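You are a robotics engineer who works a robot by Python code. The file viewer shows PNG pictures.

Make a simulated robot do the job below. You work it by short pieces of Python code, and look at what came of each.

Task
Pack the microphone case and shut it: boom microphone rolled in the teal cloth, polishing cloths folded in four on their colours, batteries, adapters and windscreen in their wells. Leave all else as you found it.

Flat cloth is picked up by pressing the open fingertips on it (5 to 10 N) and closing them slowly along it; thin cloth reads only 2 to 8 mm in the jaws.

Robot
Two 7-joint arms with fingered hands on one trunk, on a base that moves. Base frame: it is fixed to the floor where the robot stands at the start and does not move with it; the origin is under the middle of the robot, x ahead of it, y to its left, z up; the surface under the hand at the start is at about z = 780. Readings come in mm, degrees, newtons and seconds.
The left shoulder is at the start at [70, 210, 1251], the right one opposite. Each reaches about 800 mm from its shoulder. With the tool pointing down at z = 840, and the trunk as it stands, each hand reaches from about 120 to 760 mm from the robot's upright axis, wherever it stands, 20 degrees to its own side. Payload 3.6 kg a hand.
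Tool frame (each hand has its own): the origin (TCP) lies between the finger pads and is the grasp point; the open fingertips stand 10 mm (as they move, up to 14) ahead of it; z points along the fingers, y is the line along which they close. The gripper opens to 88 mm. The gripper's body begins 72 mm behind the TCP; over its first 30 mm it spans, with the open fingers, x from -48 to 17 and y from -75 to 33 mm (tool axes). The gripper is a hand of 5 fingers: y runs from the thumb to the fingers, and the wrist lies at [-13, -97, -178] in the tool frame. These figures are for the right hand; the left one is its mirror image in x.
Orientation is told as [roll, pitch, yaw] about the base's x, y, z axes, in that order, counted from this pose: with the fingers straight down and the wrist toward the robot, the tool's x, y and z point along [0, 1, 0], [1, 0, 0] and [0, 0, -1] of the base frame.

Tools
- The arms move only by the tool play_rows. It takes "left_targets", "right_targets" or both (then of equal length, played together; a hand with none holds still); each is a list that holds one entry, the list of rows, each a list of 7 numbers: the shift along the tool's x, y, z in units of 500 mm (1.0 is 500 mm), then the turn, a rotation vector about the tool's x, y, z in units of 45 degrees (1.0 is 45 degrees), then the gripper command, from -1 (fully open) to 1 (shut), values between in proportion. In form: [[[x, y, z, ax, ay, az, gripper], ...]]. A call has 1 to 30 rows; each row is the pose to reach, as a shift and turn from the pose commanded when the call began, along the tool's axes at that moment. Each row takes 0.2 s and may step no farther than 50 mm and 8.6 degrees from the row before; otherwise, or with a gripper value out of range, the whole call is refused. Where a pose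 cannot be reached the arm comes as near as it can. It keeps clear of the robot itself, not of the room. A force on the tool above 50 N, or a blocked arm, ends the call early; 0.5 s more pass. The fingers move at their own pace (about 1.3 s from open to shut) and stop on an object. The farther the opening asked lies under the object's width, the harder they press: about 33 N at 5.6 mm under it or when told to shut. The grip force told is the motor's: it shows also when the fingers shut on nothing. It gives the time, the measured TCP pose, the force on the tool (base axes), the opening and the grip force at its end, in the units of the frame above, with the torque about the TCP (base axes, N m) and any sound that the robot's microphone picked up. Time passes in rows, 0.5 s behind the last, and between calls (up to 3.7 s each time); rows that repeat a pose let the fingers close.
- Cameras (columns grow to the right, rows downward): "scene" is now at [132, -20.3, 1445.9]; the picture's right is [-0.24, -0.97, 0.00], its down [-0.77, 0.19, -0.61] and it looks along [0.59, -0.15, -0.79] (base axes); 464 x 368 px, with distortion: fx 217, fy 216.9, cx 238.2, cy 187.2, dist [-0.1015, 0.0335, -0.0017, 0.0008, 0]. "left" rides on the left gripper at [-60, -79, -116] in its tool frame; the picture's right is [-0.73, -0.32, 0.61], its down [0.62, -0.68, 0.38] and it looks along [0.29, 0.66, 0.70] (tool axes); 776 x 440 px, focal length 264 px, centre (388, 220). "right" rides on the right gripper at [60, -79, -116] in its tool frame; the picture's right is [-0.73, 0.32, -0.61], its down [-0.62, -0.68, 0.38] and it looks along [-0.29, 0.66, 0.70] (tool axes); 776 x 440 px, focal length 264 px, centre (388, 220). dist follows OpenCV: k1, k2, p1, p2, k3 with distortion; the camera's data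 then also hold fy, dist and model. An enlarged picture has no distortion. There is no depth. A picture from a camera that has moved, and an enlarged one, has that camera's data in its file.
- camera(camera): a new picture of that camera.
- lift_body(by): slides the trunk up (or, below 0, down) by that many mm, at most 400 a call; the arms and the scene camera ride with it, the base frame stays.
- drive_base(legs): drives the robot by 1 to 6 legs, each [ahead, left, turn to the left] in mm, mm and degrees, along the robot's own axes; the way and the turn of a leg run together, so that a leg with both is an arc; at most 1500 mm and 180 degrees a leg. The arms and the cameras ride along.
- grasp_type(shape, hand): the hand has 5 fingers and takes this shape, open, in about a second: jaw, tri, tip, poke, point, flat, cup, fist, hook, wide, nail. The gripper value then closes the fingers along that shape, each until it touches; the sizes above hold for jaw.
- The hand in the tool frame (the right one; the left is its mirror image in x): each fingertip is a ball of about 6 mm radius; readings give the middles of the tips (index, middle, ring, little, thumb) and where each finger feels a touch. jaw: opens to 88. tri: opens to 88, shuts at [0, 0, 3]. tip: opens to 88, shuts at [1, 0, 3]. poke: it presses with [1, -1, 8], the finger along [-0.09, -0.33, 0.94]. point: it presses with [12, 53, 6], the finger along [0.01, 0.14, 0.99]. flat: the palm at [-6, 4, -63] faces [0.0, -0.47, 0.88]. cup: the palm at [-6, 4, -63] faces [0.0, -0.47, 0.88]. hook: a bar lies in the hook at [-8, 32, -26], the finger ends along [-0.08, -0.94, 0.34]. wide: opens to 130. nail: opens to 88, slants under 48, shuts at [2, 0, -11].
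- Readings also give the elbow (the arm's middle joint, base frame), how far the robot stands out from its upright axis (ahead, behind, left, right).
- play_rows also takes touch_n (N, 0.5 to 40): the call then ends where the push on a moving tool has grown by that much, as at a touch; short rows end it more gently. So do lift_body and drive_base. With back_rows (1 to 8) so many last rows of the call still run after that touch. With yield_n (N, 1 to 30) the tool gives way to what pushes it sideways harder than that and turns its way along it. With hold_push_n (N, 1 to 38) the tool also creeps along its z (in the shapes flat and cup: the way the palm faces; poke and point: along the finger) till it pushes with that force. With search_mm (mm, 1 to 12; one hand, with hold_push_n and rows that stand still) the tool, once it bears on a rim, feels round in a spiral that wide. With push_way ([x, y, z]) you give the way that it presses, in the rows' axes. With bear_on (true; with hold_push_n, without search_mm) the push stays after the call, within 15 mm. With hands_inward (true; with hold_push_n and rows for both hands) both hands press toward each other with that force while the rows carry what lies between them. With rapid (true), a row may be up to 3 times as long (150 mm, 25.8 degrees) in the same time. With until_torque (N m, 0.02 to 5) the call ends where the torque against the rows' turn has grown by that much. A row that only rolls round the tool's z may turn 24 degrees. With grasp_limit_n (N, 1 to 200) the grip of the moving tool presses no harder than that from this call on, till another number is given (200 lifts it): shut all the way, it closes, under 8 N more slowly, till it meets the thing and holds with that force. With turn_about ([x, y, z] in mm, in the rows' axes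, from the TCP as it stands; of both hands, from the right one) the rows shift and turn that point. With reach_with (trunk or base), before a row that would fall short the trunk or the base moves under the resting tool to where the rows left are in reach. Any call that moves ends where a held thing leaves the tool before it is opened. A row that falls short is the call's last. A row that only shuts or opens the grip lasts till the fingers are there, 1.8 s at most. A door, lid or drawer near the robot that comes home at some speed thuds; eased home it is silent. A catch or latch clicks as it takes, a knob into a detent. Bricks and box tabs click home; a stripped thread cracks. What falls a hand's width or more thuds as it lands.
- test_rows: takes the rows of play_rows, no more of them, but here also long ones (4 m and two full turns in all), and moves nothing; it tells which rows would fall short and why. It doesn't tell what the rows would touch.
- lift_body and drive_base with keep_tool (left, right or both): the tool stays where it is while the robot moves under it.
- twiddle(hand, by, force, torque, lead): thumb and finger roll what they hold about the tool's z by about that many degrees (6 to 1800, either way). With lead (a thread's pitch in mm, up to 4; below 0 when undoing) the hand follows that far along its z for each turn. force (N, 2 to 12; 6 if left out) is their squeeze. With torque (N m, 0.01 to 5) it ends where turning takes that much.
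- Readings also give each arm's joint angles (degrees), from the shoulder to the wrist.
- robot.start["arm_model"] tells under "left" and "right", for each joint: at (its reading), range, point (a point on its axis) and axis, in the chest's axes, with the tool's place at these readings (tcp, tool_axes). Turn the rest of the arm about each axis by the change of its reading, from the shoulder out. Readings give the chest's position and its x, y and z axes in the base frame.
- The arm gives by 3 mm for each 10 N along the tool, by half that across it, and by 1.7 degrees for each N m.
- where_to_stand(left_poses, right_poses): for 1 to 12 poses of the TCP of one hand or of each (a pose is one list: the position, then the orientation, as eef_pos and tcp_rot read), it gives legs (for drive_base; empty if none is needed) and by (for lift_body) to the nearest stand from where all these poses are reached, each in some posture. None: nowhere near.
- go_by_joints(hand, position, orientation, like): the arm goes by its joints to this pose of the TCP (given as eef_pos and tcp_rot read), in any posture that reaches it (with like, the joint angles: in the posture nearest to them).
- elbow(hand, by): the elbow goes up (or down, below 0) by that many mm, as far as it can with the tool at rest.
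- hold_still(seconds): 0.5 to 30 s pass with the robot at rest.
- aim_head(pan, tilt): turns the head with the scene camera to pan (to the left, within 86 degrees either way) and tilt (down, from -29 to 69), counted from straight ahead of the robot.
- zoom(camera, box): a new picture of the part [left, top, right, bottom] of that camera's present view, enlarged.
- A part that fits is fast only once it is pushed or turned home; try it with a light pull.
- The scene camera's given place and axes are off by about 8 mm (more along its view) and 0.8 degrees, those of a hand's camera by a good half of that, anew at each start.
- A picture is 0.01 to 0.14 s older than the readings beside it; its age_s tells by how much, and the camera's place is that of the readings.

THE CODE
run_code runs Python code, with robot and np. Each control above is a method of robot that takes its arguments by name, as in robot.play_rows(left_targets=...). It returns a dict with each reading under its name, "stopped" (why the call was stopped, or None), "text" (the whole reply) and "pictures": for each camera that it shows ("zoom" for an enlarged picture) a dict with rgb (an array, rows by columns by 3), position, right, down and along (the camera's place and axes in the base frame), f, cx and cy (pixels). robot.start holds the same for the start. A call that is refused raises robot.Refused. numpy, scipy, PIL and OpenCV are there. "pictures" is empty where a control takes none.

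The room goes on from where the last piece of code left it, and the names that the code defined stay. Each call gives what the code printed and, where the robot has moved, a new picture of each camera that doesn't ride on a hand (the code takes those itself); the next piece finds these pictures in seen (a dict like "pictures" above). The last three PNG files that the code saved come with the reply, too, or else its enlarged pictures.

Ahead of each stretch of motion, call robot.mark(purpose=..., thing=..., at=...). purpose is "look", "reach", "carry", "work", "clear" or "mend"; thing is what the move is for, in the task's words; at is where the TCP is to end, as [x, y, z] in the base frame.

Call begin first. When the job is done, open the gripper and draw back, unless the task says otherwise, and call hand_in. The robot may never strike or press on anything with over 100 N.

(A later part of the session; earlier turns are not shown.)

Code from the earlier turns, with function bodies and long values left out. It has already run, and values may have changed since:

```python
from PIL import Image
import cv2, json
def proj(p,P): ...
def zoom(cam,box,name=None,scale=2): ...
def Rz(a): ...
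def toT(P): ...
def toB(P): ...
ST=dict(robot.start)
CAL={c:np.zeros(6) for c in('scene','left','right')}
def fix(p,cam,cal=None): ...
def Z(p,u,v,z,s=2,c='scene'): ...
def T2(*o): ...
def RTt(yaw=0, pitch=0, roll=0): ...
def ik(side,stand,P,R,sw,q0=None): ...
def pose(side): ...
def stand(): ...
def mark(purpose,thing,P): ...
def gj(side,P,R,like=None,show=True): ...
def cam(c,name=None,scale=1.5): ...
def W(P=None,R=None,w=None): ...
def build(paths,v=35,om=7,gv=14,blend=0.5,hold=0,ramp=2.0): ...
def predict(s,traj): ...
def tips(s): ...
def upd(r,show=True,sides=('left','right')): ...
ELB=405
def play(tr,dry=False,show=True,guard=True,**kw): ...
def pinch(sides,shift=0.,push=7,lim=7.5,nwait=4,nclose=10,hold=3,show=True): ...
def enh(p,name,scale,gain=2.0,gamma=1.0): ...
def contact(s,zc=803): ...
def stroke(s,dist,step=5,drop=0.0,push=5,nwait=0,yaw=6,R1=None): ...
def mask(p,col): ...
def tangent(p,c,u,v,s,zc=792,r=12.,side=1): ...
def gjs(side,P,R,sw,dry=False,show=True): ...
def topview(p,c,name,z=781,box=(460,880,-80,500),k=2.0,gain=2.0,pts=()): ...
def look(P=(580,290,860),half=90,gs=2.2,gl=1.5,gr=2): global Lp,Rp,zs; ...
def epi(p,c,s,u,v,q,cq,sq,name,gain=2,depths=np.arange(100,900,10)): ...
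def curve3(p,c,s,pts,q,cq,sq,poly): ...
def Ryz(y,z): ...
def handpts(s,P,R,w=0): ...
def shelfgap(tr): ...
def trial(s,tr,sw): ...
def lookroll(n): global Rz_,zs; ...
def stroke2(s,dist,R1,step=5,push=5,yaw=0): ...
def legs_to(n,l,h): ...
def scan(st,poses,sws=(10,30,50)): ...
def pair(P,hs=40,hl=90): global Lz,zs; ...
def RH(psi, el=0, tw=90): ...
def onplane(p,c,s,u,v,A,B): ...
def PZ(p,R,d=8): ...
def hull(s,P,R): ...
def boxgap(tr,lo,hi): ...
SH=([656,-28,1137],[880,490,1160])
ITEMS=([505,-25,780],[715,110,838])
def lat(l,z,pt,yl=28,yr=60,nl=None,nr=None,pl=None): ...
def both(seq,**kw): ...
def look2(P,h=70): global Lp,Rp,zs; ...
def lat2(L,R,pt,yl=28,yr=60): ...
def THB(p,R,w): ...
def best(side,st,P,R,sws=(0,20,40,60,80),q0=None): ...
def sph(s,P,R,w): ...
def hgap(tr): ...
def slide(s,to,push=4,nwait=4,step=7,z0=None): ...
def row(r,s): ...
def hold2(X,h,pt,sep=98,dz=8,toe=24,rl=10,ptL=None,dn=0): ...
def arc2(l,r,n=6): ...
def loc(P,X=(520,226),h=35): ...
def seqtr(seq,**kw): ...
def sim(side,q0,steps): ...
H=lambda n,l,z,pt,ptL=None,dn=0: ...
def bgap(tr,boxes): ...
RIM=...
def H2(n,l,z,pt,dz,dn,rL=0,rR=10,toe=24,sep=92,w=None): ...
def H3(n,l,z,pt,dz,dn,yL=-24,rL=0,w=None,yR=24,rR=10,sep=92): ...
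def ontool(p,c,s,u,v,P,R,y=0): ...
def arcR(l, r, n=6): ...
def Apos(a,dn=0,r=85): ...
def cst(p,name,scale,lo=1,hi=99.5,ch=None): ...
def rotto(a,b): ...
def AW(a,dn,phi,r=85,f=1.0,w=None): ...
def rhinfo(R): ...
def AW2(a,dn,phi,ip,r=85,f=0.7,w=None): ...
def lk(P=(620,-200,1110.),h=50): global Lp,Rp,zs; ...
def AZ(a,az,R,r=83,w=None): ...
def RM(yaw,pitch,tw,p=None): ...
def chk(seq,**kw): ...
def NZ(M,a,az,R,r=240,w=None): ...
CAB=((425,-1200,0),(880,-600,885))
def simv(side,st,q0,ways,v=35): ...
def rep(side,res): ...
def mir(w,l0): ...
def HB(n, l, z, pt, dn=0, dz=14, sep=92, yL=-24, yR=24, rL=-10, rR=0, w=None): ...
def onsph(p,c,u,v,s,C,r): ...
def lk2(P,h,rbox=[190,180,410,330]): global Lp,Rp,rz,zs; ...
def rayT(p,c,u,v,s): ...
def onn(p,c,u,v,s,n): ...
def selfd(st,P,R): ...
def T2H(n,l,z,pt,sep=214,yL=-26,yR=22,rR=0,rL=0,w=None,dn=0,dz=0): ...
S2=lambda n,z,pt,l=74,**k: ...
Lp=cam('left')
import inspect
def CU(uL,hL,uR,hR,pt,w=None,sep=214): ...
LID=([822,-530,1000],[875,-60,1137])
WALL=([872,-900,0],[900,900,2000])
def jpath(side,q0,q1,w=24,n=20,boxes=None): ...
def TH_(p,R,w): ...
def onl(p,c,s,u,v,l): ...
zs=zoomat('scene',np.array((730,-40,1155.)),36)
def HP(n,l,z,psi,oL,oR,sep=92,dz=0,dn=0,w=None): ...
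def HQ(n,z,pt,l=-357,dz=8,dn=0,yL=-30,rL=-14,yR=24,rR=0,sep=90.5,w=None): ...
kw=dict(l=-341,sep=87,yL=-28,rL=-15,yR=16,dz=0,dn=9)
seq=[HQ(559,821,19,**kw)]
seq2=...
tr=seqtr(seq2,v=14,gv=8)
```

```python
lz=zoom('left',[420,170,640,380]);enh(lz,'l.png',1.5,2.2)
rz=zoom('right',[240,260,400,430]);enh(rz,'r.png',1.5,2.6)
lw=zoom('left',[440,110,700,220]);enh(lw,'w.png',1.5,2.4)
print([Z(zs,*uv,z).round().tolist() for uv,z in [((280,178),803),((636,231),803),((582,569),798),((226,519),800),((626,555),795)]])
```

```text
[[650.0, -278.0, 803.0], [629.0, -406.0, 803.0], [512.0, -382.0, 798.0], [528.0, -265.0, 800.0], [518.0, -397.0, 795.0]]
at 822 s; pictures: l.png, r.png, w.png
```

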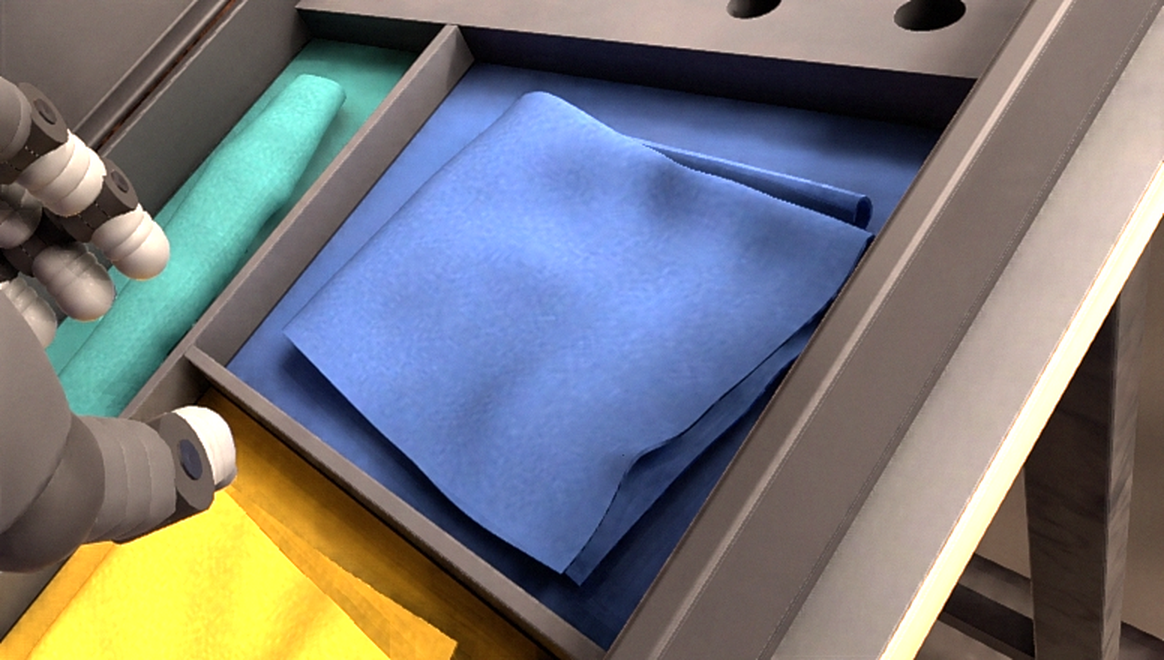

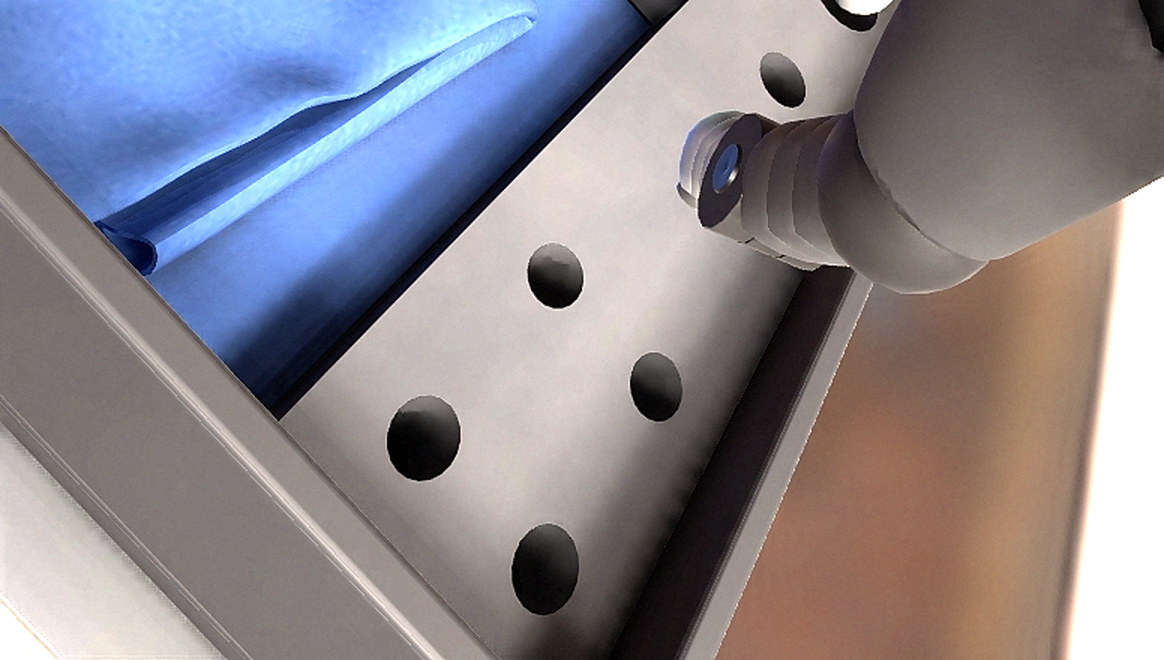

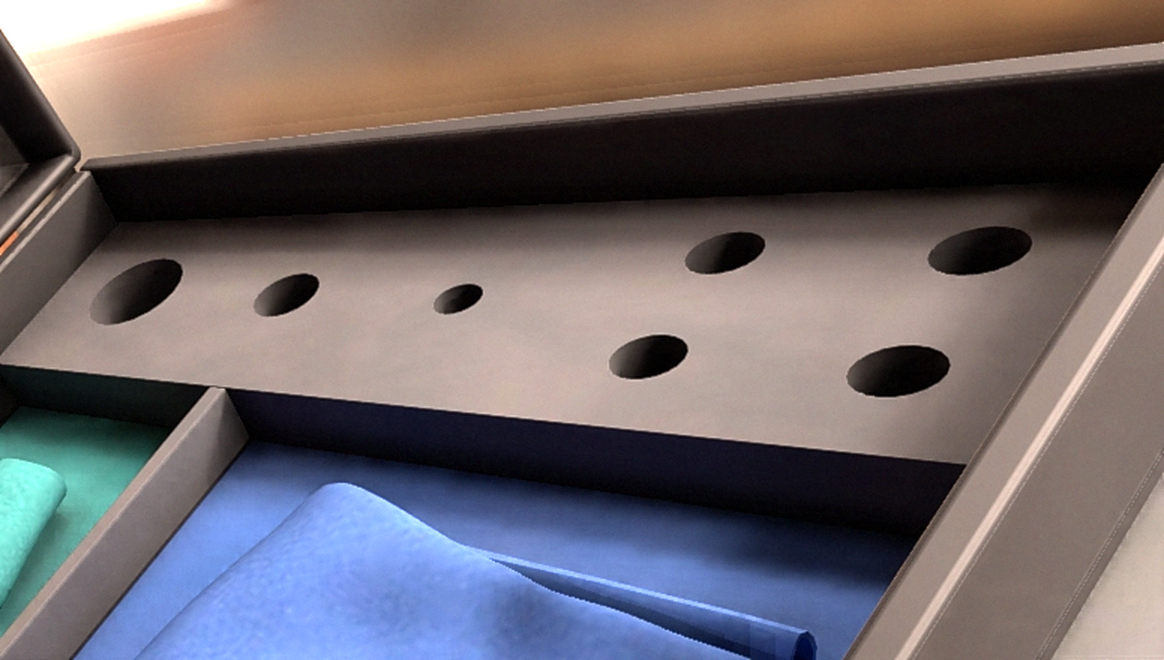

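```python
for k,a,b in [('brass',(458,299),(783,80)),('FL',(648,357),(555,275)),('FR',(725,253),(656,386)),('NL',(898,371),(424,437)),('NR',(980,250),(545,569))]:
    X,e=T2((lw,'left',1.5,*a),(rz,'right',1.5,*b));print(k,X.round(1),e,Z(lw,*a,811,1.5,'left').round(1),Z(rz,*b,811,1.5,'right').round(1))
print([Z(lw,*a,811,1.5,'left').round(1) for a in [(137,291),(287,295)]])
print('diam',[np.linalg.norm(Z(rz,*a,811,1.5,'right')-Z(rz,*b,811,1.5,'right')).round(1) for a,b in [((387,440),(461,434)),((428,395),(420,480)),((761,70),(805,90)),((527,272),(583,278))]])
print(RIM,SH,ITEMS if 'ITEMS' in globals() else '')
```

```text
brass [ 624.9 -459.2  836.6] [15.9, 15.9] [ 627.3 -469.4  811. ] [ 680.5 -473.8  811. ]
FL [ 575.6 -457.1  805.9] [0.5, 0.5] [ 572.9 -452.4  811. ] [ 571.2 -456.   811. ]
FR [ 576.3 -494.1  805.1] [0.6, 0.6] [ 573.2 -487.7  811. ] [ 571.3 -491.8  811. ]
NL [ 529.8 -457.3  806.3] [0.8, 0.8] [ 528.5 -453.   811. ] [ 526.5 -456.2  811. ]
NR [ 530.2 -494.2  805.6] [0.9, 0.9] [ 528.8 -488.6  811. ] [ 526.4 -492.   811. ]
[array([ 742.8, -468.2,  811. ]), array([ 681.1, -468.7,  811. ])]
diam [np.float64(15.1), np.float64(14.9), np.float64(19.1), np.float64(14.9)]
[((488, -525, 780), (499, -62, 838)), ((488, -73, 780), (790, -62, 838)), ((488, -525, 780), (790, -513, 838)), ((498, -258, 780), (675, -250, 813)), ((670, -440, 780), (680, -70, 813)), ((498, -515, 780), (780, -435, 813))] ([656, -28, 1137], [880, 490, 1160]) ([505, -25, 780], [715, 110, 838])
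at 822 s; pictures: none, as the robot has not moved
```

```python
poses=[((706,18,825),10),((654,90,830),15),((522,47,825),20),((566,-5,825),10),((744,-474,880),-35),((744,-474,835),-35),((526,-493,880),-30),((526,-493,830),-30),((627,-474,830),-35)]
qn=np.array([20,25,-50,80,0,-45,60.])
res=[]
for n in (170,205):
  for l in (-250,-300,-350):
    for h in (0,-12):
      for cz in (1250,1330):
        st=(n,l,h,cz);ms=[]
        for P,y in poses:
            b=best('left',st,np.array(P,float),RTt(y,0,6),sws=(30,55,80),q0=qn);ms.append(b[0])
        res.append((min(ms),st,np.round(ms)))
res.sort(key=lambda x:-x[0])
for r_ in res[:8]: print(round(r_[0]),r_[1],r_[2])
```

```text
4 (170, -350, 0, 1330) [40. 41. 32. 32. 15.  4.  8. 15. 24.]
4 (170, -300, -12, 1330) [34. 36. 28. 29. 24. 18.  4. 11. 27.]
4 (205, -350, 0, 1330) [38. 40. 33. 32. 20. 15.  4. 10. 24.]
3 (205, -250, -12, 1330) [26. 29. 23. 27. 16.  8.  3.  9. 19.]
2 (170, -350, -12, 1330) [40. 42. 29. 34. 35. 30.  2.  9. 25.]
1 (170, -300, 0, 1250) [24. 25. 15. 15. 10.  5.  1.  6. 17.]
-1 (170, -350, 0, 1250) [29. 31. 22. 22. 21. 18. -1.  5. 21.]
-2 (170, -250, -12, 1250) [18. 20. 12. 11. 19. 15. -2.  3. 18.]
at 822 s; pictures: none, as the robot has not moved
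```

```python
for st in [(170,-350,-12,1330),(140,-350,-20,1330),(140,-340,-12,1380),(160,-330,-25,1300)]:
  print(st)
  for P in [(526,-493,850),(744,-474,850),(654,90,830),(706,18,825)]:
    for y in ((-15,-35,-55) if P[1]<-100 else (0,25)):
      b=best('left',st,np.array(P,float),RTt(y,0,6),sws=(20,40,60,80,100),q0=qn);print('  ',P,y,round(b[0]),b[1].round(),b[2].round(),round(b[3]))
```

```text
(170, -350, -12, 1330)
   (526, -493, 850) -15 -2 [ 12.   2. -63.  91. -23. -81.  60.] [ 353. -191. 1032.] 15
   (526, -493, 850) -35 13 [  68.    2. -128.   96.   18.  -68.  105.] [ 551. -229. 1198.] 100
   (526, -493, 850) -55 24 [  54.   15. -110.   97.   10.  -57.   70.] [ 529. -157. 1146.] 80
   (744, -474, 850) -15 26 [ 57.   3. -95.  53.  24. -54.  73.] [ 530. -221. 1159.] 80
   (744, -474, 850) -35 32 [ 56.   9. -93.  57.  29. -42.  52.] [ 534. -193. 1158.] 80
   (744, -474, 850) -55 34 [ 56.  11. -91.  55.  48. -31.  17.] [ 536. -181. 1158.] 80
   (654, 90, 830) 0 50 [-16.  64. -18.  83.  31. -23.  39.] [ 326.  111. 1186.] 100
   (654, 90, 830) 25 39 [ -8.  65. -29.  86.  14. -42.  78.] [ 345.  107. 1186.] 100
   (706, 18, 825) 0 52 [ 14.  64. -51.  81.  21. -29.  58.] [ 391.   89. 1183.] 100
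   (706, 18, 825) 25 32 [ 24.  62. -63.  82.  16. -49.  88.] [ 415.   77. 1183.] 100
(140, -350, -20, 1330)
   (526, -493, 850) -15 -1 [ 11.   6. -55.  94. -22. -81.  60.] [ 351. -192. 1031.] 17
   (526, -493, 850) -35 13 [  67.   12. -125.   98.   17.  -68.  105.] [ 550. -229. 1198.] 100
   (526, -493, 850) -55 25 [  52.   25. -104.  100.    9.  -56.   69.] [ 523. -155. 1146.] 80
   (744, -474, 850) -15 32 [  65.   12. -109.   56.   34.  -49.   84.] [ 546. -235. 1191.] 100
   (744, -474, 850) -35 40 [ 54.  18. -87.  60.  28. -41.  51.] [ 531. -195. 1157.] 80
   (744, -474, 850) -55 43 [ 54.  20. -85.  57.  48. -30.  15.] [ 533. -183. 1158.] 80
   (654, 90, 830) 0 42 [-22.  37.  25.  79.  42. -39.  -9.] [ 285.   29. 1099.] 60
   (654, 90, 830) 25 41 [-23.  63. -10.  83.  17. -40.  75.] [ 341.   90. 1186.] 100
   (706, 18, 825) 0 54 [ -3.  64. -31.  78.  25. -27.  53.] [ 386.   73. 1182.] 100
   (706, 18, 825) 25 35 [  8.  64. -43.  80.  18. -46.  85.] [ 408.   62. 1183.] 100
(140, -340, -12, 1380)
   (526, -493, 850) -15 13 [  61.   -7. -129.   74.   26.  -68.  115.] [ 489. -258. 1218.] 100
   (526, -493, 850) -35 23 [ 14.   3. -60.  79. -15. -58.  43.] [ 338. -175. 1086.] 20
   (526, -493, 850) -55 34 [  50.   11. -109.   81.    9.  -46.   67.] [ 482. -165. 1177.] 80
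   (744, -474, 850) -15 -50 [ 51. -15. -80.  11.  18. -32.  58.] [ 451. -301. 1202.] 60
   (744, -474, 850) -35 -16 [ 49. -13. -58.  11.  23. -23.  16.] [ 460. -287. 1201.] 40
   (744, -474, 850) -55 -37 [ 50. -10. -55.  11.  60. -23. -37.] [ 469. -274. 1202.] 40
   (654, 90, 830) 0 64 [  5.  58. -40.  66.  31. -17.  40.] [ 341.   90. 1205.] 100
   (654, 90, 830) 25 45 [ 11.  58. -49.  69.  13. -36.  81.] [ 357.   84. 1206.] 100
   (706, 18, 825) 0 59 [ 26.  53. -64.  62.  22. -22.  59.] [ 399.   56. 1202.] 100
   (706, 18, 825) 25 40 [ 32.  51. -72.  63.  16. -41.  88.] [ 417.   41. 1202.] 100
(160, -330, -25, 1300)
   (526, -493, 850) -15 -7 [ -2.  -4. -41. 101. -35. -81.  47.] [ 309. -209.  995.] -5
   (526, -493, 850) -35 6 [  71.   14. -125.  106.   20.  -75.  109.] [ 588. -242. 1185.] 100
   (526, -493, 850) -55 20 [  70.   20. -123.  108.   13.  -61.   92.] [ 595. -207. 1185.] 100
   (744, -474, 850) -15 23 [  68.   20. -109.   71.   33.  -58.   90.] [ 593. -212. 1182.] 100
   (744, -474, 850) -35 36 [  68.   25. -108.   75.   31.  -45.   73.] [ 597. -183. 1183.] 100
   (744, -474, 850) -55 43 [ 54.  30. -83.  73.  39. -38.  29.] [ 573. -150. 1137.] 80
   (654, 90, 830) 0 -11 [  82.   93. -147.   93.  -23.  -22.  129.] [ 438.  113. 1276.] 147
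   (654, 90, 830) 25 28 [-32.  31.  31.  96.  15. -53.  36.] [ 283.   36. 1071.] 60
   (706, 18, 825) 0 36 [-30.  50.  11.  92.  26. -39.  34.] [ 349.   79. 1119.] 80
   (706, 18, 825) 25 28 [-20.  67. -15.  94.  16. -53.  87.] [ 414.   93. 1171.] 100
at 822 s; pictures: none, as the robot has not moved
```

```python
for st in [(105,-345,-15,1335),(90,-345,-15,1320)]:
  print(st)
  for P,y in [((530,-494,870),-22),((530,-494,830),-22),((575,-494,870),-22),((744,-474,840),-40),((654,90,830),15),((706,18,825),10)]:
      print('  ',P,y,[(sw,round(best('left',st,np.array(P,float),RTt(y,2,6),sws=(sw,),q0=qn)[0])) for sw in (20,40,60,80,100)])
for st in [(200,60,0,1300),(200,100,0,1300),(180,40,10,1300),(150,0,20,1300),(200,-20,25,1300)]:
  for y in (15,25):
    print(st,y,[(sw,round(b[0]),b[2].round().tolist()) for sw in (20,45,70) for b in [best('left',st,np.array((771,434,825.)),RTt(y,2,6),sws=(sw,),q0=qn)]])
print(ELB)
```

```text
(105, -345, -15, 1335)
   (530, -494, 870) -22 [(20, 7), (40, 4), (60, 4), (80, 6), (100, 11)]
   (530, -494, 830) -22 [(20, 14), (40, 11), (60, 10), (80, 11), (100, 15)]
   (575, -494, 870) -22 [(20, 12), (40, 10), (60, 10), (80, 12), (100, 17)]
   (744, -474, 840) -40 [(20, 16), (40, 19), (60, 21), (80, 22), (100, 22)]
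   (654, 90, 830) 15 [(20, 34), (40, 38), (60, 42), (80, 46), (100, 51)]
   (706, 18, 825) 10 [(20, 36), (40, 38), (60, 42), (80, 45), (100, 49)]
(90, -345, -15, 1320)
   (530, -494, 870) -22 [(20, 6), (40, 4), (60, 4), (80, 6), (100, 11)]
   (530, -494, 830) -22 [(20, 13), (40, 10), (60, 10), (80, 11), (100, 15)]
   (575, -494, 870) -22 [(20, 11), (40, 9), (60, 9), (80, 12), (100, 17)]
   (744, -474, 840) -40 [(20, 15), (40, 16), (60, 16), (80, 16), (100, 16)]
   (654, 90, 830) 15 [(20, 32), (40, 36), (60, 40), (80, 45), (100, 50)]
   (706, 18, 825) 10 [(20, 34), (40, 37), (60, 40), (80, 44), (100, 49)]
(200, 60, 0, 1300) 15 [(20, 29, [385.0, 362.0, 1029.0]), (45, 31, [387.0, 421.0, 1058.0]), (70, 35, [406.0, 464.0, 1103.0])]
(200, 60, 0, 1300) 25 [(20, 25, [390.0, 357.0, 1030.0]), (45, 25, [395.0, 415.0, 1059.0]), (70, 28, [416.0, 457.0, 1103.0])]
(200, 100, 0, 1300) 15 [(20, 26, [382.0, 391.0, 1025.0]), (45, 27, [390.0, 452.0, 1054.0]), (70, 30, [415.0, 495.0, 1101.0])]
(200, 100, 0, 1300) 25 [(20, 22, [389.0, 386.0, 1026.0]), (45, 21, [399.0, 446.0, 1056.0]), (70, 23, [426.0, 487.0, 1102.0])]
(180, 40, 10, 1300) 15 [(20, 35, [393.0, 350.0, 1068.0]), (45, 39, [394.0, 387.0, 1087.0]), (70, 43, [405.0, 414.0, 1117.0])]
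(180, 40, 10, 1300) 25 [(20, 34, [399.0, 343.0, 1070.0]), (45, 34, [402.0, 379.0, 1089.0]), (70, 37, [413.0, 405.0, 1118.0])]
(150, 0, 20, 1300) 15 [(20, -154, [399.0, 308.0, 1152.0]), (45, -153, [399.0, 309.0, 1151.0]), (70, -154, [399.0, 309.0, 1152.0])]
(150, 0, 20, 1300) 25 [(20, -160, [401.0, 301.0, 1152.0]), (45, -160, [401.0, 301.0, 1151.0]), (70, -160, [401.0, 302.0, 1152.0])]
(200, -20, 25, 1300) 15 [(20, -65, [423.0, 300.0, 1149.0]), (45, -65, [422.0, 301.0, 1148.0]), (70, -65, [423.0, 301.0, 1149.0])]
(200, -20, 25, 1300) 25 [(20, -68, [426.0, 292.0, 1149.0]), (45, -68, [426.0, 292.0, 1149.0]), (70, -68, [426.0, 293.0, 1149.0])]
405
at 822 s; pictures: none, as the robot has not moved
```

```python
for st in [(205,50,0,1325),(215,55,0,1325)]:
    print(st,[(sw,round(b[0]),b[1].round().tolist(),b[2].round().tolist()) for sw in (20,35) for b in [best('left',st,np.array((771,434,823.)),RTt(20,4,8),sws=(sw,),q0=qn)]])
def relto(P,R,st_from,st_to):
    a=Rz(np.radians(st_to[2]-st_from[2]));d=a@(np.array(P,float)-np.array([st_from[0],st_from[1],st_from[3]]))
    return d+np.array([st_to[0],st_to[1],st_to[3]]),a@R
SB=(210,52,0,1325);SW=(105,-345,-15,1325)
PLr,RLr=relto((650,375,885),RTt(16,6,6),SB,stand());print(PLr.round())
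PRr,RRr=relto((545,-650,935),RTt(55,12,0),SW,stand());print(PRr.round(),relto((545,-650,935),RTt(55,12,0),SW,SB)[0].round())
qL=np.array(ST['left_joint angles'])
for sw in (25,):
    q,e,E,s=ik('left',stand(),PLr,RLr,sw,np.array([0,15,-20,80,0,-45,45.]));print(q.round(),round(e,1),E.round())
    jpath('left',qL,q,w=28,boxes=[SH,ITEMS,LID]+RIM)
trr=build({'right':[W(PRr,RRr,28)]},v=30);chk(trr);print(bgap(trr,[LID,CAB]+RIM))
```

```text
(205, 50, 0, 1325) [(20, 34, [17.0, 16.0, -0.0, 66.0, -6.0, -47.0, 21.0], [389.0, 346.0, 1052.0]), (35, 34, [18.0, 24.0, -13.0, 66.0, -1.0, -47.0, 32.0], [389.0, 380.0, 1065.0])]
(215, 55, 0, 1325) [(20, 33, [15.0, 16.0, 0.0, 70.0, -6.0, -48.0, 21.0], [387.0, 350.0, 1047.0]), (35, 32, [16.0, 24.0, -13.0, 70.0, -2.0, -49.0, 33.0], [388.0, 386.0, 1061.0])]
[552. -22. 954.]
[ 614. -526. 1004.] [ 714. -129.  935.]
[-12.  17.   1. 111.  -4. -61.  23.] 0.0 [ 151.  -40. 1102.]
 tcp [[547.0, -243.0, 939.0], [557.0, -335.0, 1021.0], [551.0, -377.0, 1077.0], [556.0, -375.0, 1089.0], [581.0, -329.0, 1063.0], [603.0, -228.0, 1015.0], [577.0, -77.0, 966.0], [552.0, -22.0, 954.0]]
 elb [[330.0, 80.0, 1229.0], [267.0, 15.0, 1138.0], [151.0, -40.0, 1102.0]] hgap (60, 6, (4, 8)) bgap {'left': (89.7, 0.0, 3.0, 4.0)}
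n 10 hgap (140, 0, (15, 15))
  right err 0.0 elb [ 400. -766. 1364.  125.] q [  87.   48. -133.   87.   -1.   22.   71.] qmin [  42.   45. -133.   87.  -21.  -53.   70.] qmax [ 87.  54. -97. 110.   1.  22.  93.]
{'right': (87.7, 0.0, 2.0, 4.0)}
at 822 s; pictures: none, as the robot has not moved
```

```python
PRr,RRr=relto((560,-665,930),RTt(28,10,0),SW,stand());print(PRr.round(),relto((560,-665,930),RTt(28,10,0),SW,SB)[0].round())
trr=build({'right':[W(PRr,RRr,28)]},v=30);chk(trr);print(bgap(trr,[LID,CAB]+RIM))
o=predict('right',trr['right'])
if o[:,4].max()<0.5 and o[:,10].max()<-5:
    mark('clear','blue polishing cloth',PRr);play(trr)
    q,e,E,s=ik('left',stand(),PLr,RLr,25,np.array([0,15,-20,80,0,-45,45.]))
    mark('reach','battery',PLr)
    gj('left',PLr,RLr,like=q)
```

```text
[ 632. -536.  999.] [ 732. -139.  930.]
n 7 hgap (141, 0, (15, 15))
  right err 0.0 elb [ 382. -781. 1352.  118.] q [  83.   52. -126.   96.   19.   -6.   64.] qmin [  42.   45. -126.   96.  -20.  -53.   64.] qmax [ 83.  54. -97. 110.  19.  -6.  92.]
{'right': (89.4, 0.0, 2.0, 4.0)}
 t=824.0 R P [ 632.4 -537.3  999.4] ypr [42.5 10.5  0.2] w 27.3 gf 0.0 F [-0.6 -0.6 -0.2] elb [ 379. -783. 1348.] sw 117 q [82, 53, -124, 96, 17, -6, 66]
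 t=827.3 L P [550.7 -21.3 954.7] ypr [15.8  6.   5.9] w 27.0 gf 0.0 F [ 0.2 -0.2  0. ] elb [ 146.  -41. 1101.] sw 24 q [-12, 17, 2, 112, -4, -61, 23]
at 827 s; pictures: scene
```

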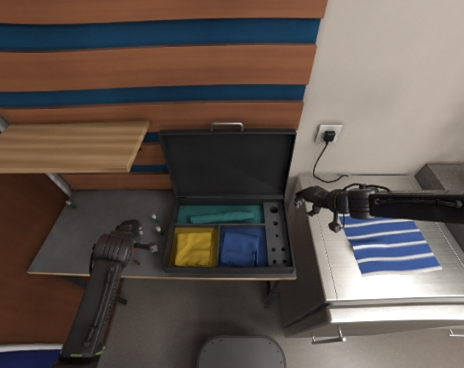

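```python
leg=legs_to(210,50,0);print(leg)
mark('reach','battery',(650,373,885))
upd(robot.drive_base(legs=[leg]),False)
upd(robot.lift_body(by=-70));print(stand())
lk((771,434,810),30)
```

```text
[98.91002518019503, 393.5008271026386, 0.1999999999999993]
 t=831.9 L P [647.9 375.3 884.9] ypr [16.2  6.1  6. ] w 27.0 gf 0.1 F [-0.1  0.6  0.1] elb [ 245.  352. 1028.] sw 24 q [-12, 17, 2, 112, -4, -61, 23]
 t=831.9 R P [ 731.6 -138.8  930.4] ypr [42.8 10.1  0.1] w 27.3 gf 0.0 F [ 0.3  0.2 -0.5] elb [ 482. -383. 1279.] sw 118 q [82, 52, -125, 96, 16, -6, 67]
(np.float64(208.93886119065877), np.float64(53.61904777549331), 0.09999999999999787, 1325.0)
at 832 s; pictures: scene, s.png, l.png, r.png
```

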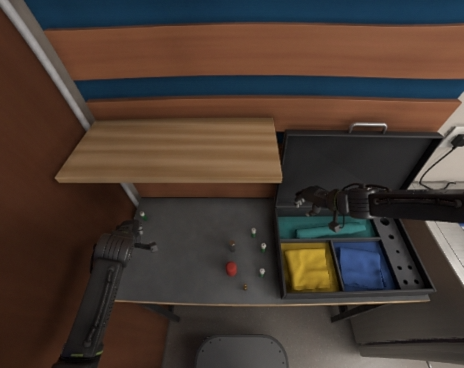

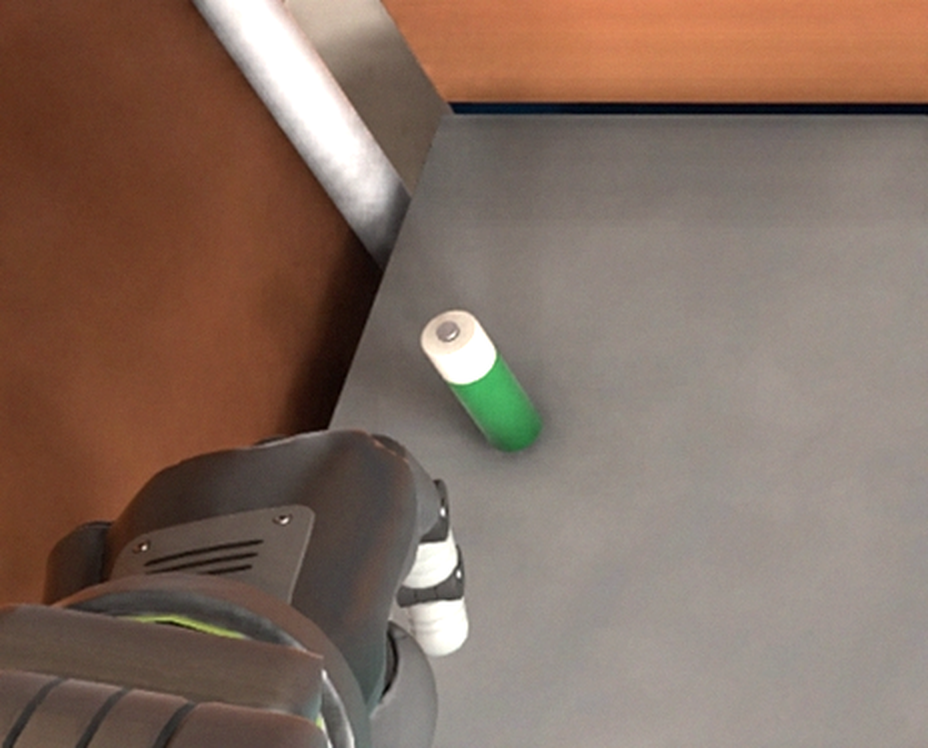

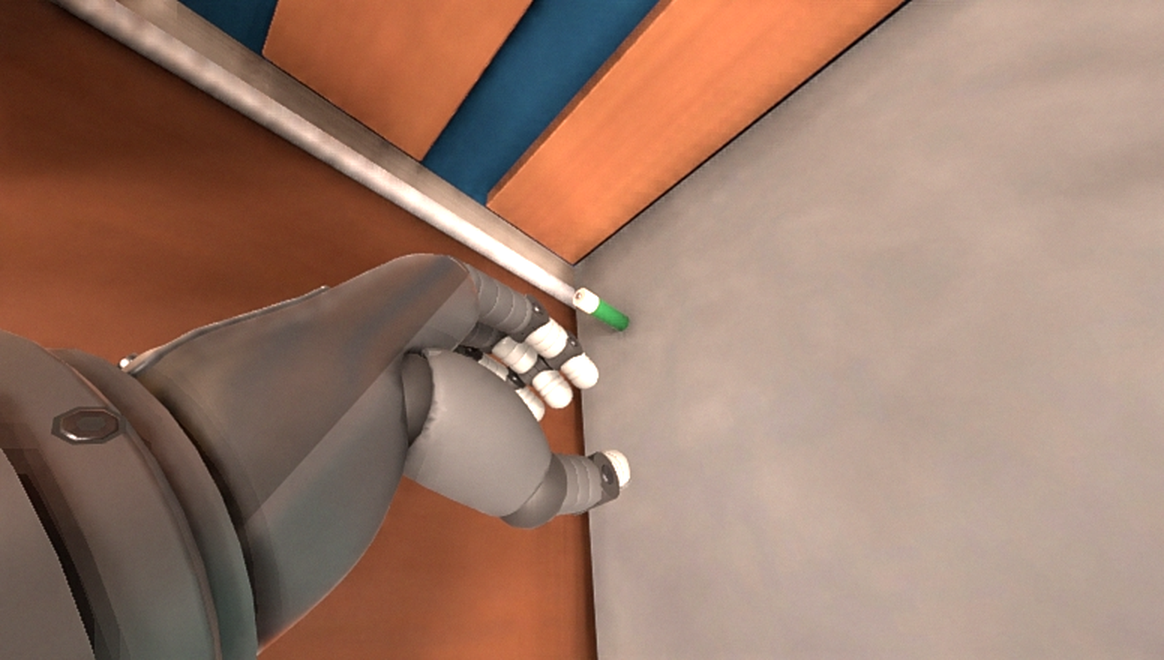

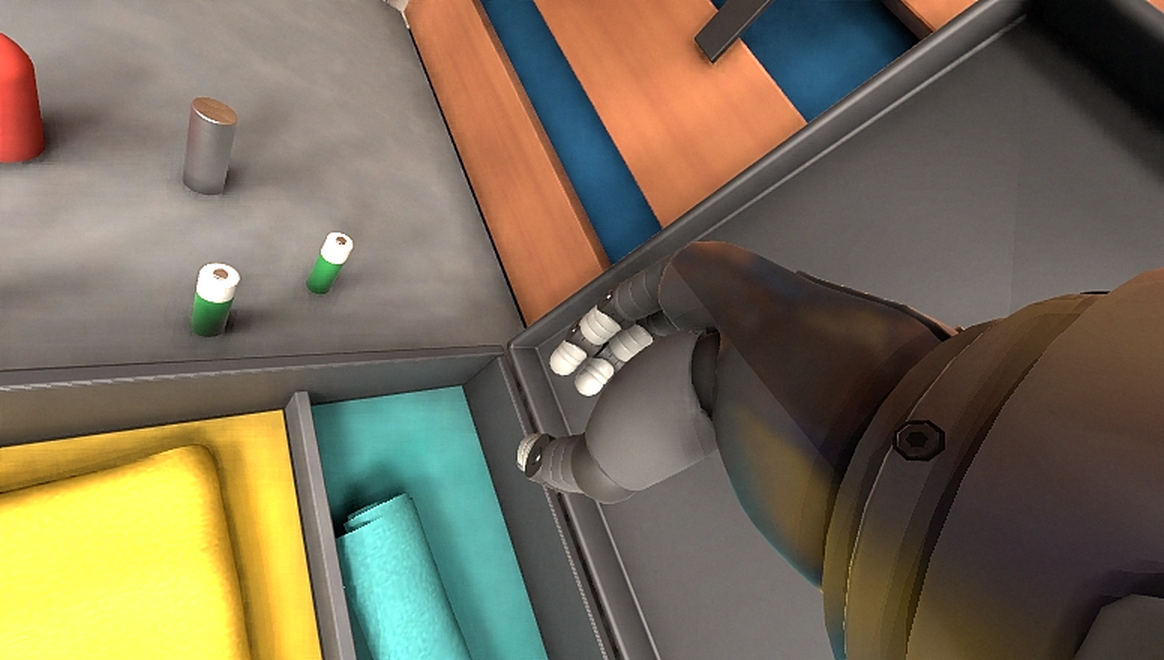

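```python
lz=zoom('left',[350,170,450,235]);enh(lz,'l.png',1.5,1.6)
print('nub scene',Z(zs,448,330,830.5).round(1),'base',Z(zs,516,428,780.2).round(1))
print('trim',T2((zs,'scene',2,382,268),(Lp,'left',1.5,574,308)),'table left edge',Z(zs,332,428,780).round(),Z(Lp,590,515,780,1.5,'left').round(),Z(Lp,596,655,780,1.5,'left').round())
print(curve3(zs,'scene',2,[(195,0),(260,90),(330,190),(380,262)],Lp,'left',1.5,[(50,0),(300,150),(574,308)]).round())
```

```text
nub scene [770.4 432.9 830.5] base [771.  433.6 780.2]
trim (array([821.7, 486. , 779.1]), [0.2, 0.2]) table left edge [771. 483. 780.] [640. 480. 780.] [568. 482. 780.]
[[847. 508. 868.   0.]
 [846. 507. 829.   0.]
 [842. 503. 788.   0.]
 [826. 489. 776.   1.]]
at 832 s; pictures: l.png
```

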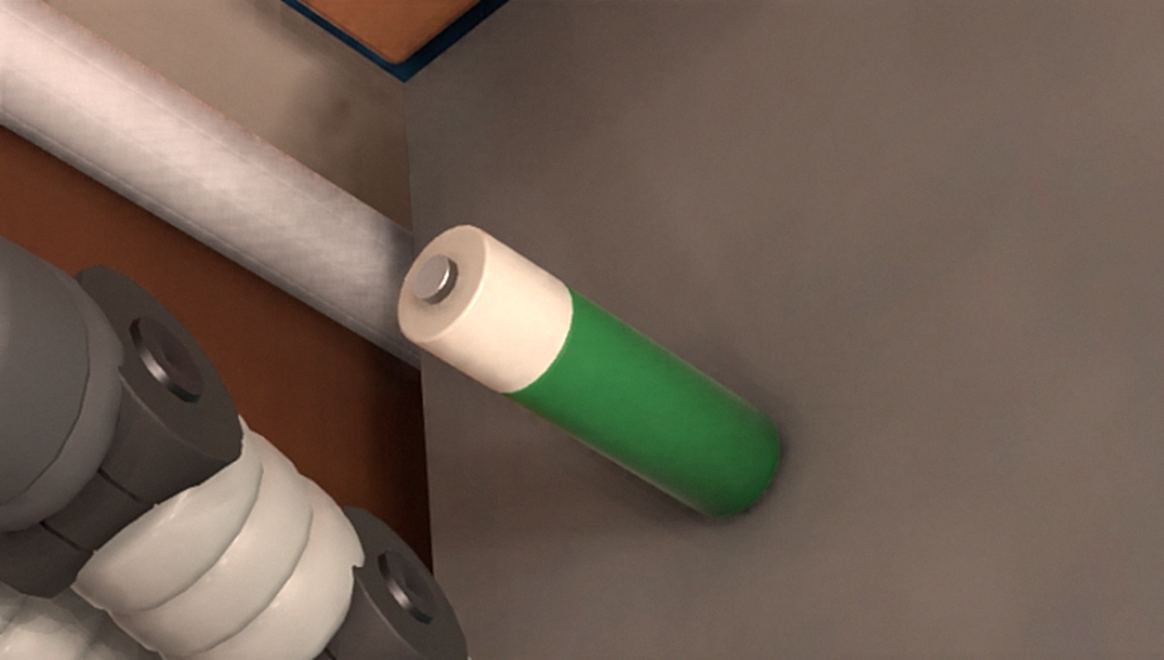

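```python
print(T2((zs,'scene',2,448,330),(lz,'left',1.5,432,276)),Z(lz,432,276,830.5,1.5,'left').round(1),Z(lz,742,462,780.2,1.5,'left').round(1))
print('diam',np.linalg.norm(Z(lz,474,226,829,1.5,'left')-Z(lz,412,342,829,1.5,'left')).round(1))
def GP(c,R,w,xo=1.8): return W(np.array(c,float)-R@np.array([xo,0,3.]),R,w)
Rb=RTt(20,4,8)
ways=[GP((745,422,872),Rb,30),GP((770.5,433,846),Rb,30)]
trl=build({'left':ways},v=22,hold=1);chk(trl)
LW=([0,492,0],[900,600,2000]);print(bgap(trl,[LW,SH,WALL]))
print(bgap({'left':[GP((770.5,433,822),Rb,30)]},[LW]))
```

```text
(array([771.6, 433. , 829.1]), [0.7, 0.7]) [770.1 431.  830.5] [770.7 431.1 780.2]
diam 13.9
n 10 hgap (391, 2, (15, 5))
  left err 0.0 elb [ 382.  355. 1050.   21.] q [ 15.  17.  -1.  74.  -4. -53.  21.] qmin [-11.  17.  -1.  74.  -4. -62.  21.] qmax [ 15.  18.   2. 111.  -4. -53.  23.]
{'left': (9.5, 8.0, 0.0, 7.0)}
{'left': (9.5, 0.0, 0.0, 7.0)}
at 832 s; pictures: none, as the robot has not moved
```

```python
ways=[GP((748,423,868),Rb,30),GP((770.5,432,845),Rb,30)]
trl=build({'left':ways},v=22,hold=1)
mark('reach','battery',GP((770.5,432,822),Rb,30)[0])
play(trl)
def tips(s='left'):
    P,R=pose(s);return np.array([P+R@np.array(t) for t in ST[s+'_fingertips']])
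print(tips().round(1))
lz=zoom('left',[340,220,500,345]);enh(lz,'l.png',1.5,1.8)
```

```text
t=834.2 L P [770.8 431.4 847.3] ypr [19.8  4.1  8.2] w 29.1 gf 0.0 F [0.2 0.4 0. ] elb [ 380.  353. 1048.] sw 21 q [15, 17, -1, 75, -5, -53, 21]
[[792.6 434.5 844. ]
 [787.5 448.4 846.8]
 [782.3 459.3 851.9]
 [779.7 470.7 863.6]
 [750.7 424.2 843. ]]
at 834 s; pictures: scene, l.png
```

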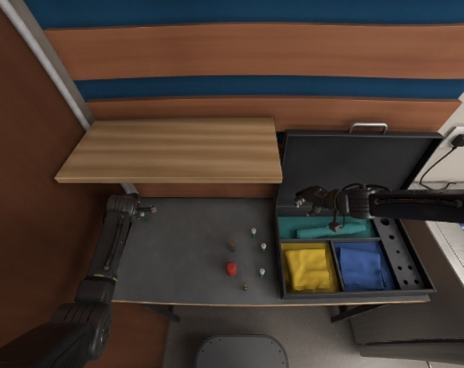

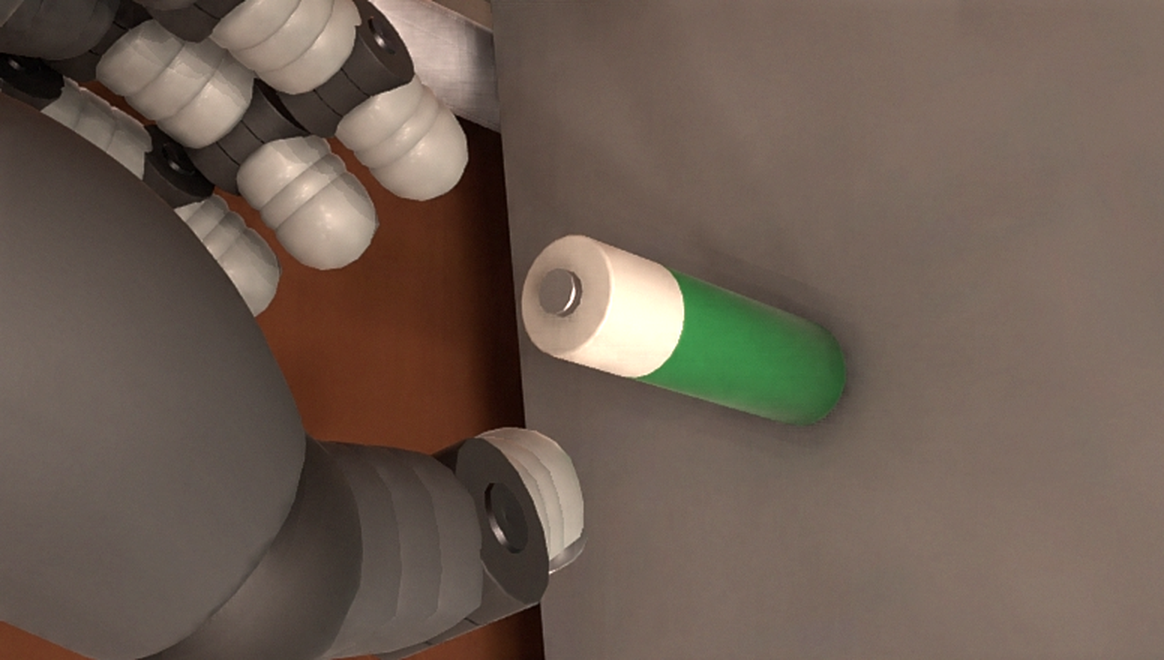

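```python
print('nub',Z(lz,556,292,830.5,1.5,'left').round(1),'top',Z(lz,567,296,829,1.5,'left').round(1),'base',Z(lz,803,371,780.2,1.5,'left').round(1))
def pj(p,c,X,s=1.5): return np.round(proj(fix(p,c),toB(np.array(X,float)))*s)
print([pj(lz,'left',t).tolist() for t in tips()])
```

```text
nub [770.7 430.9 830.5] top [770.5 430.6 829. ] base [771.  431.2 780.2]
[[439.0, 97.0], [344.0, 169.0], [253.0, 228.0], [116.0, 254.0], [540.0, 442.0]]
at 834 s; pictures: none, as the robot has not moved
```

```python
print(CAL)
def overlay(p,c,pts,name='l.png',gain=1.8,s=1.5,rad=6,raw=True,circles=()):
    a=np.clip(p['rgb'].astype(float)*gain,0,255).astype(np.uint8);a=np.array(Image.fromarray(a).resize((int(a.shape[1]*s),int(a.shape[0]*s)),Image.LANCZOS))
    for q,col in ((fix(p,c),(0,255,0)),(p,(255,0,255)))[:2 if raw else 1]:
        for X in pts:
            uv=proj(q,toB(X))*s;d=(toB(X)-np.array(q['position']))@np.array(q['along'])
            cv2.circle(a,(int(uv[0]),int(uv[1])),int(rad*q['f']/d*s),col,1,cv2.LINE_AA)
    for (C,r,col) in circles:
        th=np.linspace(0,2*np.pi,40);Q=np.array(C,float)+r*np.stack([np.cos(th),np.sin(th),0*th],1)
        uv=proj(fix(p,c),toB(Q))*s;cv2.polylines(a,[np.round(uv).astype(np.int32)],True,col,1,cv2.LINE_AA)
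    Image.fromarray(a).save(name)
overlay(lz,'left',tips());print(ST['left_fingertips'],ST['left_eef_pos'],lz['position'])
```

```text
{'scene': array([ 0.6, -0.8,  0.1, -3.6, -1.2, 21.4]), 'left': array([-0. , -0.2, -0.1,  0.4,  0. ,  2. ]), 'right': array([ 0.3, -0. , -0.5,  2. , -1.3, -4. ])}
[[-5.1, 21.3, 4.2], [9.9, 21.4, 3.5], [22.6, 20.6, 0.1], [35.7, 22.8, -9.7], [-0.4, -21.6, 2.7]] [868.4, 161.5, 847.3] [783.8  85.6 948.6]
at 834 s; pictures: l.png
```

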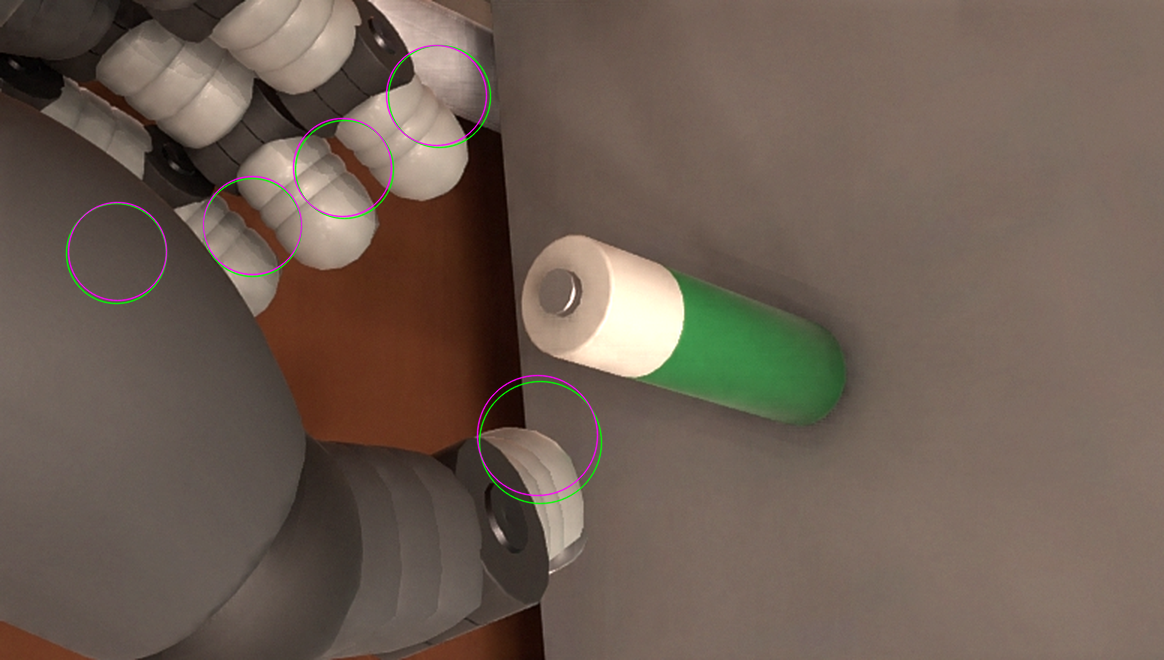

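```python
rz=zoom('right',[310,200,470,345]);overlay(rz,'right',tips('right'),'r.png',gain=2.2)
Lp=cam('left');overlay(Lp,'left',tips(),'l.png')
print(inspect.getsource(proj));print({k:v for k,v in lz.items() if k!='rgb'});print({k:v for k,v in Lp.items() if k!='rgb'})
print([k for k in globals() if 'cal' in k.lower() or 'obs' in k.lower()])
```

```text
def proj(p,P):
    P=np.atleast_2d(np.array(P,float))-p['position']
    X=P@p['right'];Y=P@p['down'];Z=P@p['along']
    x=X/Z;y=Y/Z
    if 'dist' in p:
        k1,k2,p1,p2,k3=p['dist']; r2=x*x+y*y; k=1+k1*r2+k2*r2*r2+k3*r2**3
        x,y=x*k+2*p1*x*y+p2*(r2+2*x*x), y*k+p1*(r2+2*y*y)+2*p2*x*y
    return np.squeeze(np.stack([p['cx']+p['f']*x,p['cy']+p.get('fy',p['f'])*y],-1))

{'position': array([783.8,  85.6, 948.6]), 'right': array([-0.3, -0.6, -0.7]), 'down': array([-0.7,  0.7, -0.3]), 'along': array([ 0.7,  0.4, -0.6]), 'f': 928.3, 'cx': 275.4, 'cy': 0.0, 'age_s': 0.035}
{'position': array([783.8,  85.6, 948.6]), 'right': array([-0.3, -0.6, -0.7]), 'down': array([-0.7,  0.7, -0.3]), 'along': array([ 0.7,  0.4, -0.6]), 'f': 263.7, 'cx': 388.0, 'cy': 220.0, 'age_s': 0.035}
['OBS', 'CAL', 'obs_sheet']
at 834 s; pictures: r.png, l.png
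```

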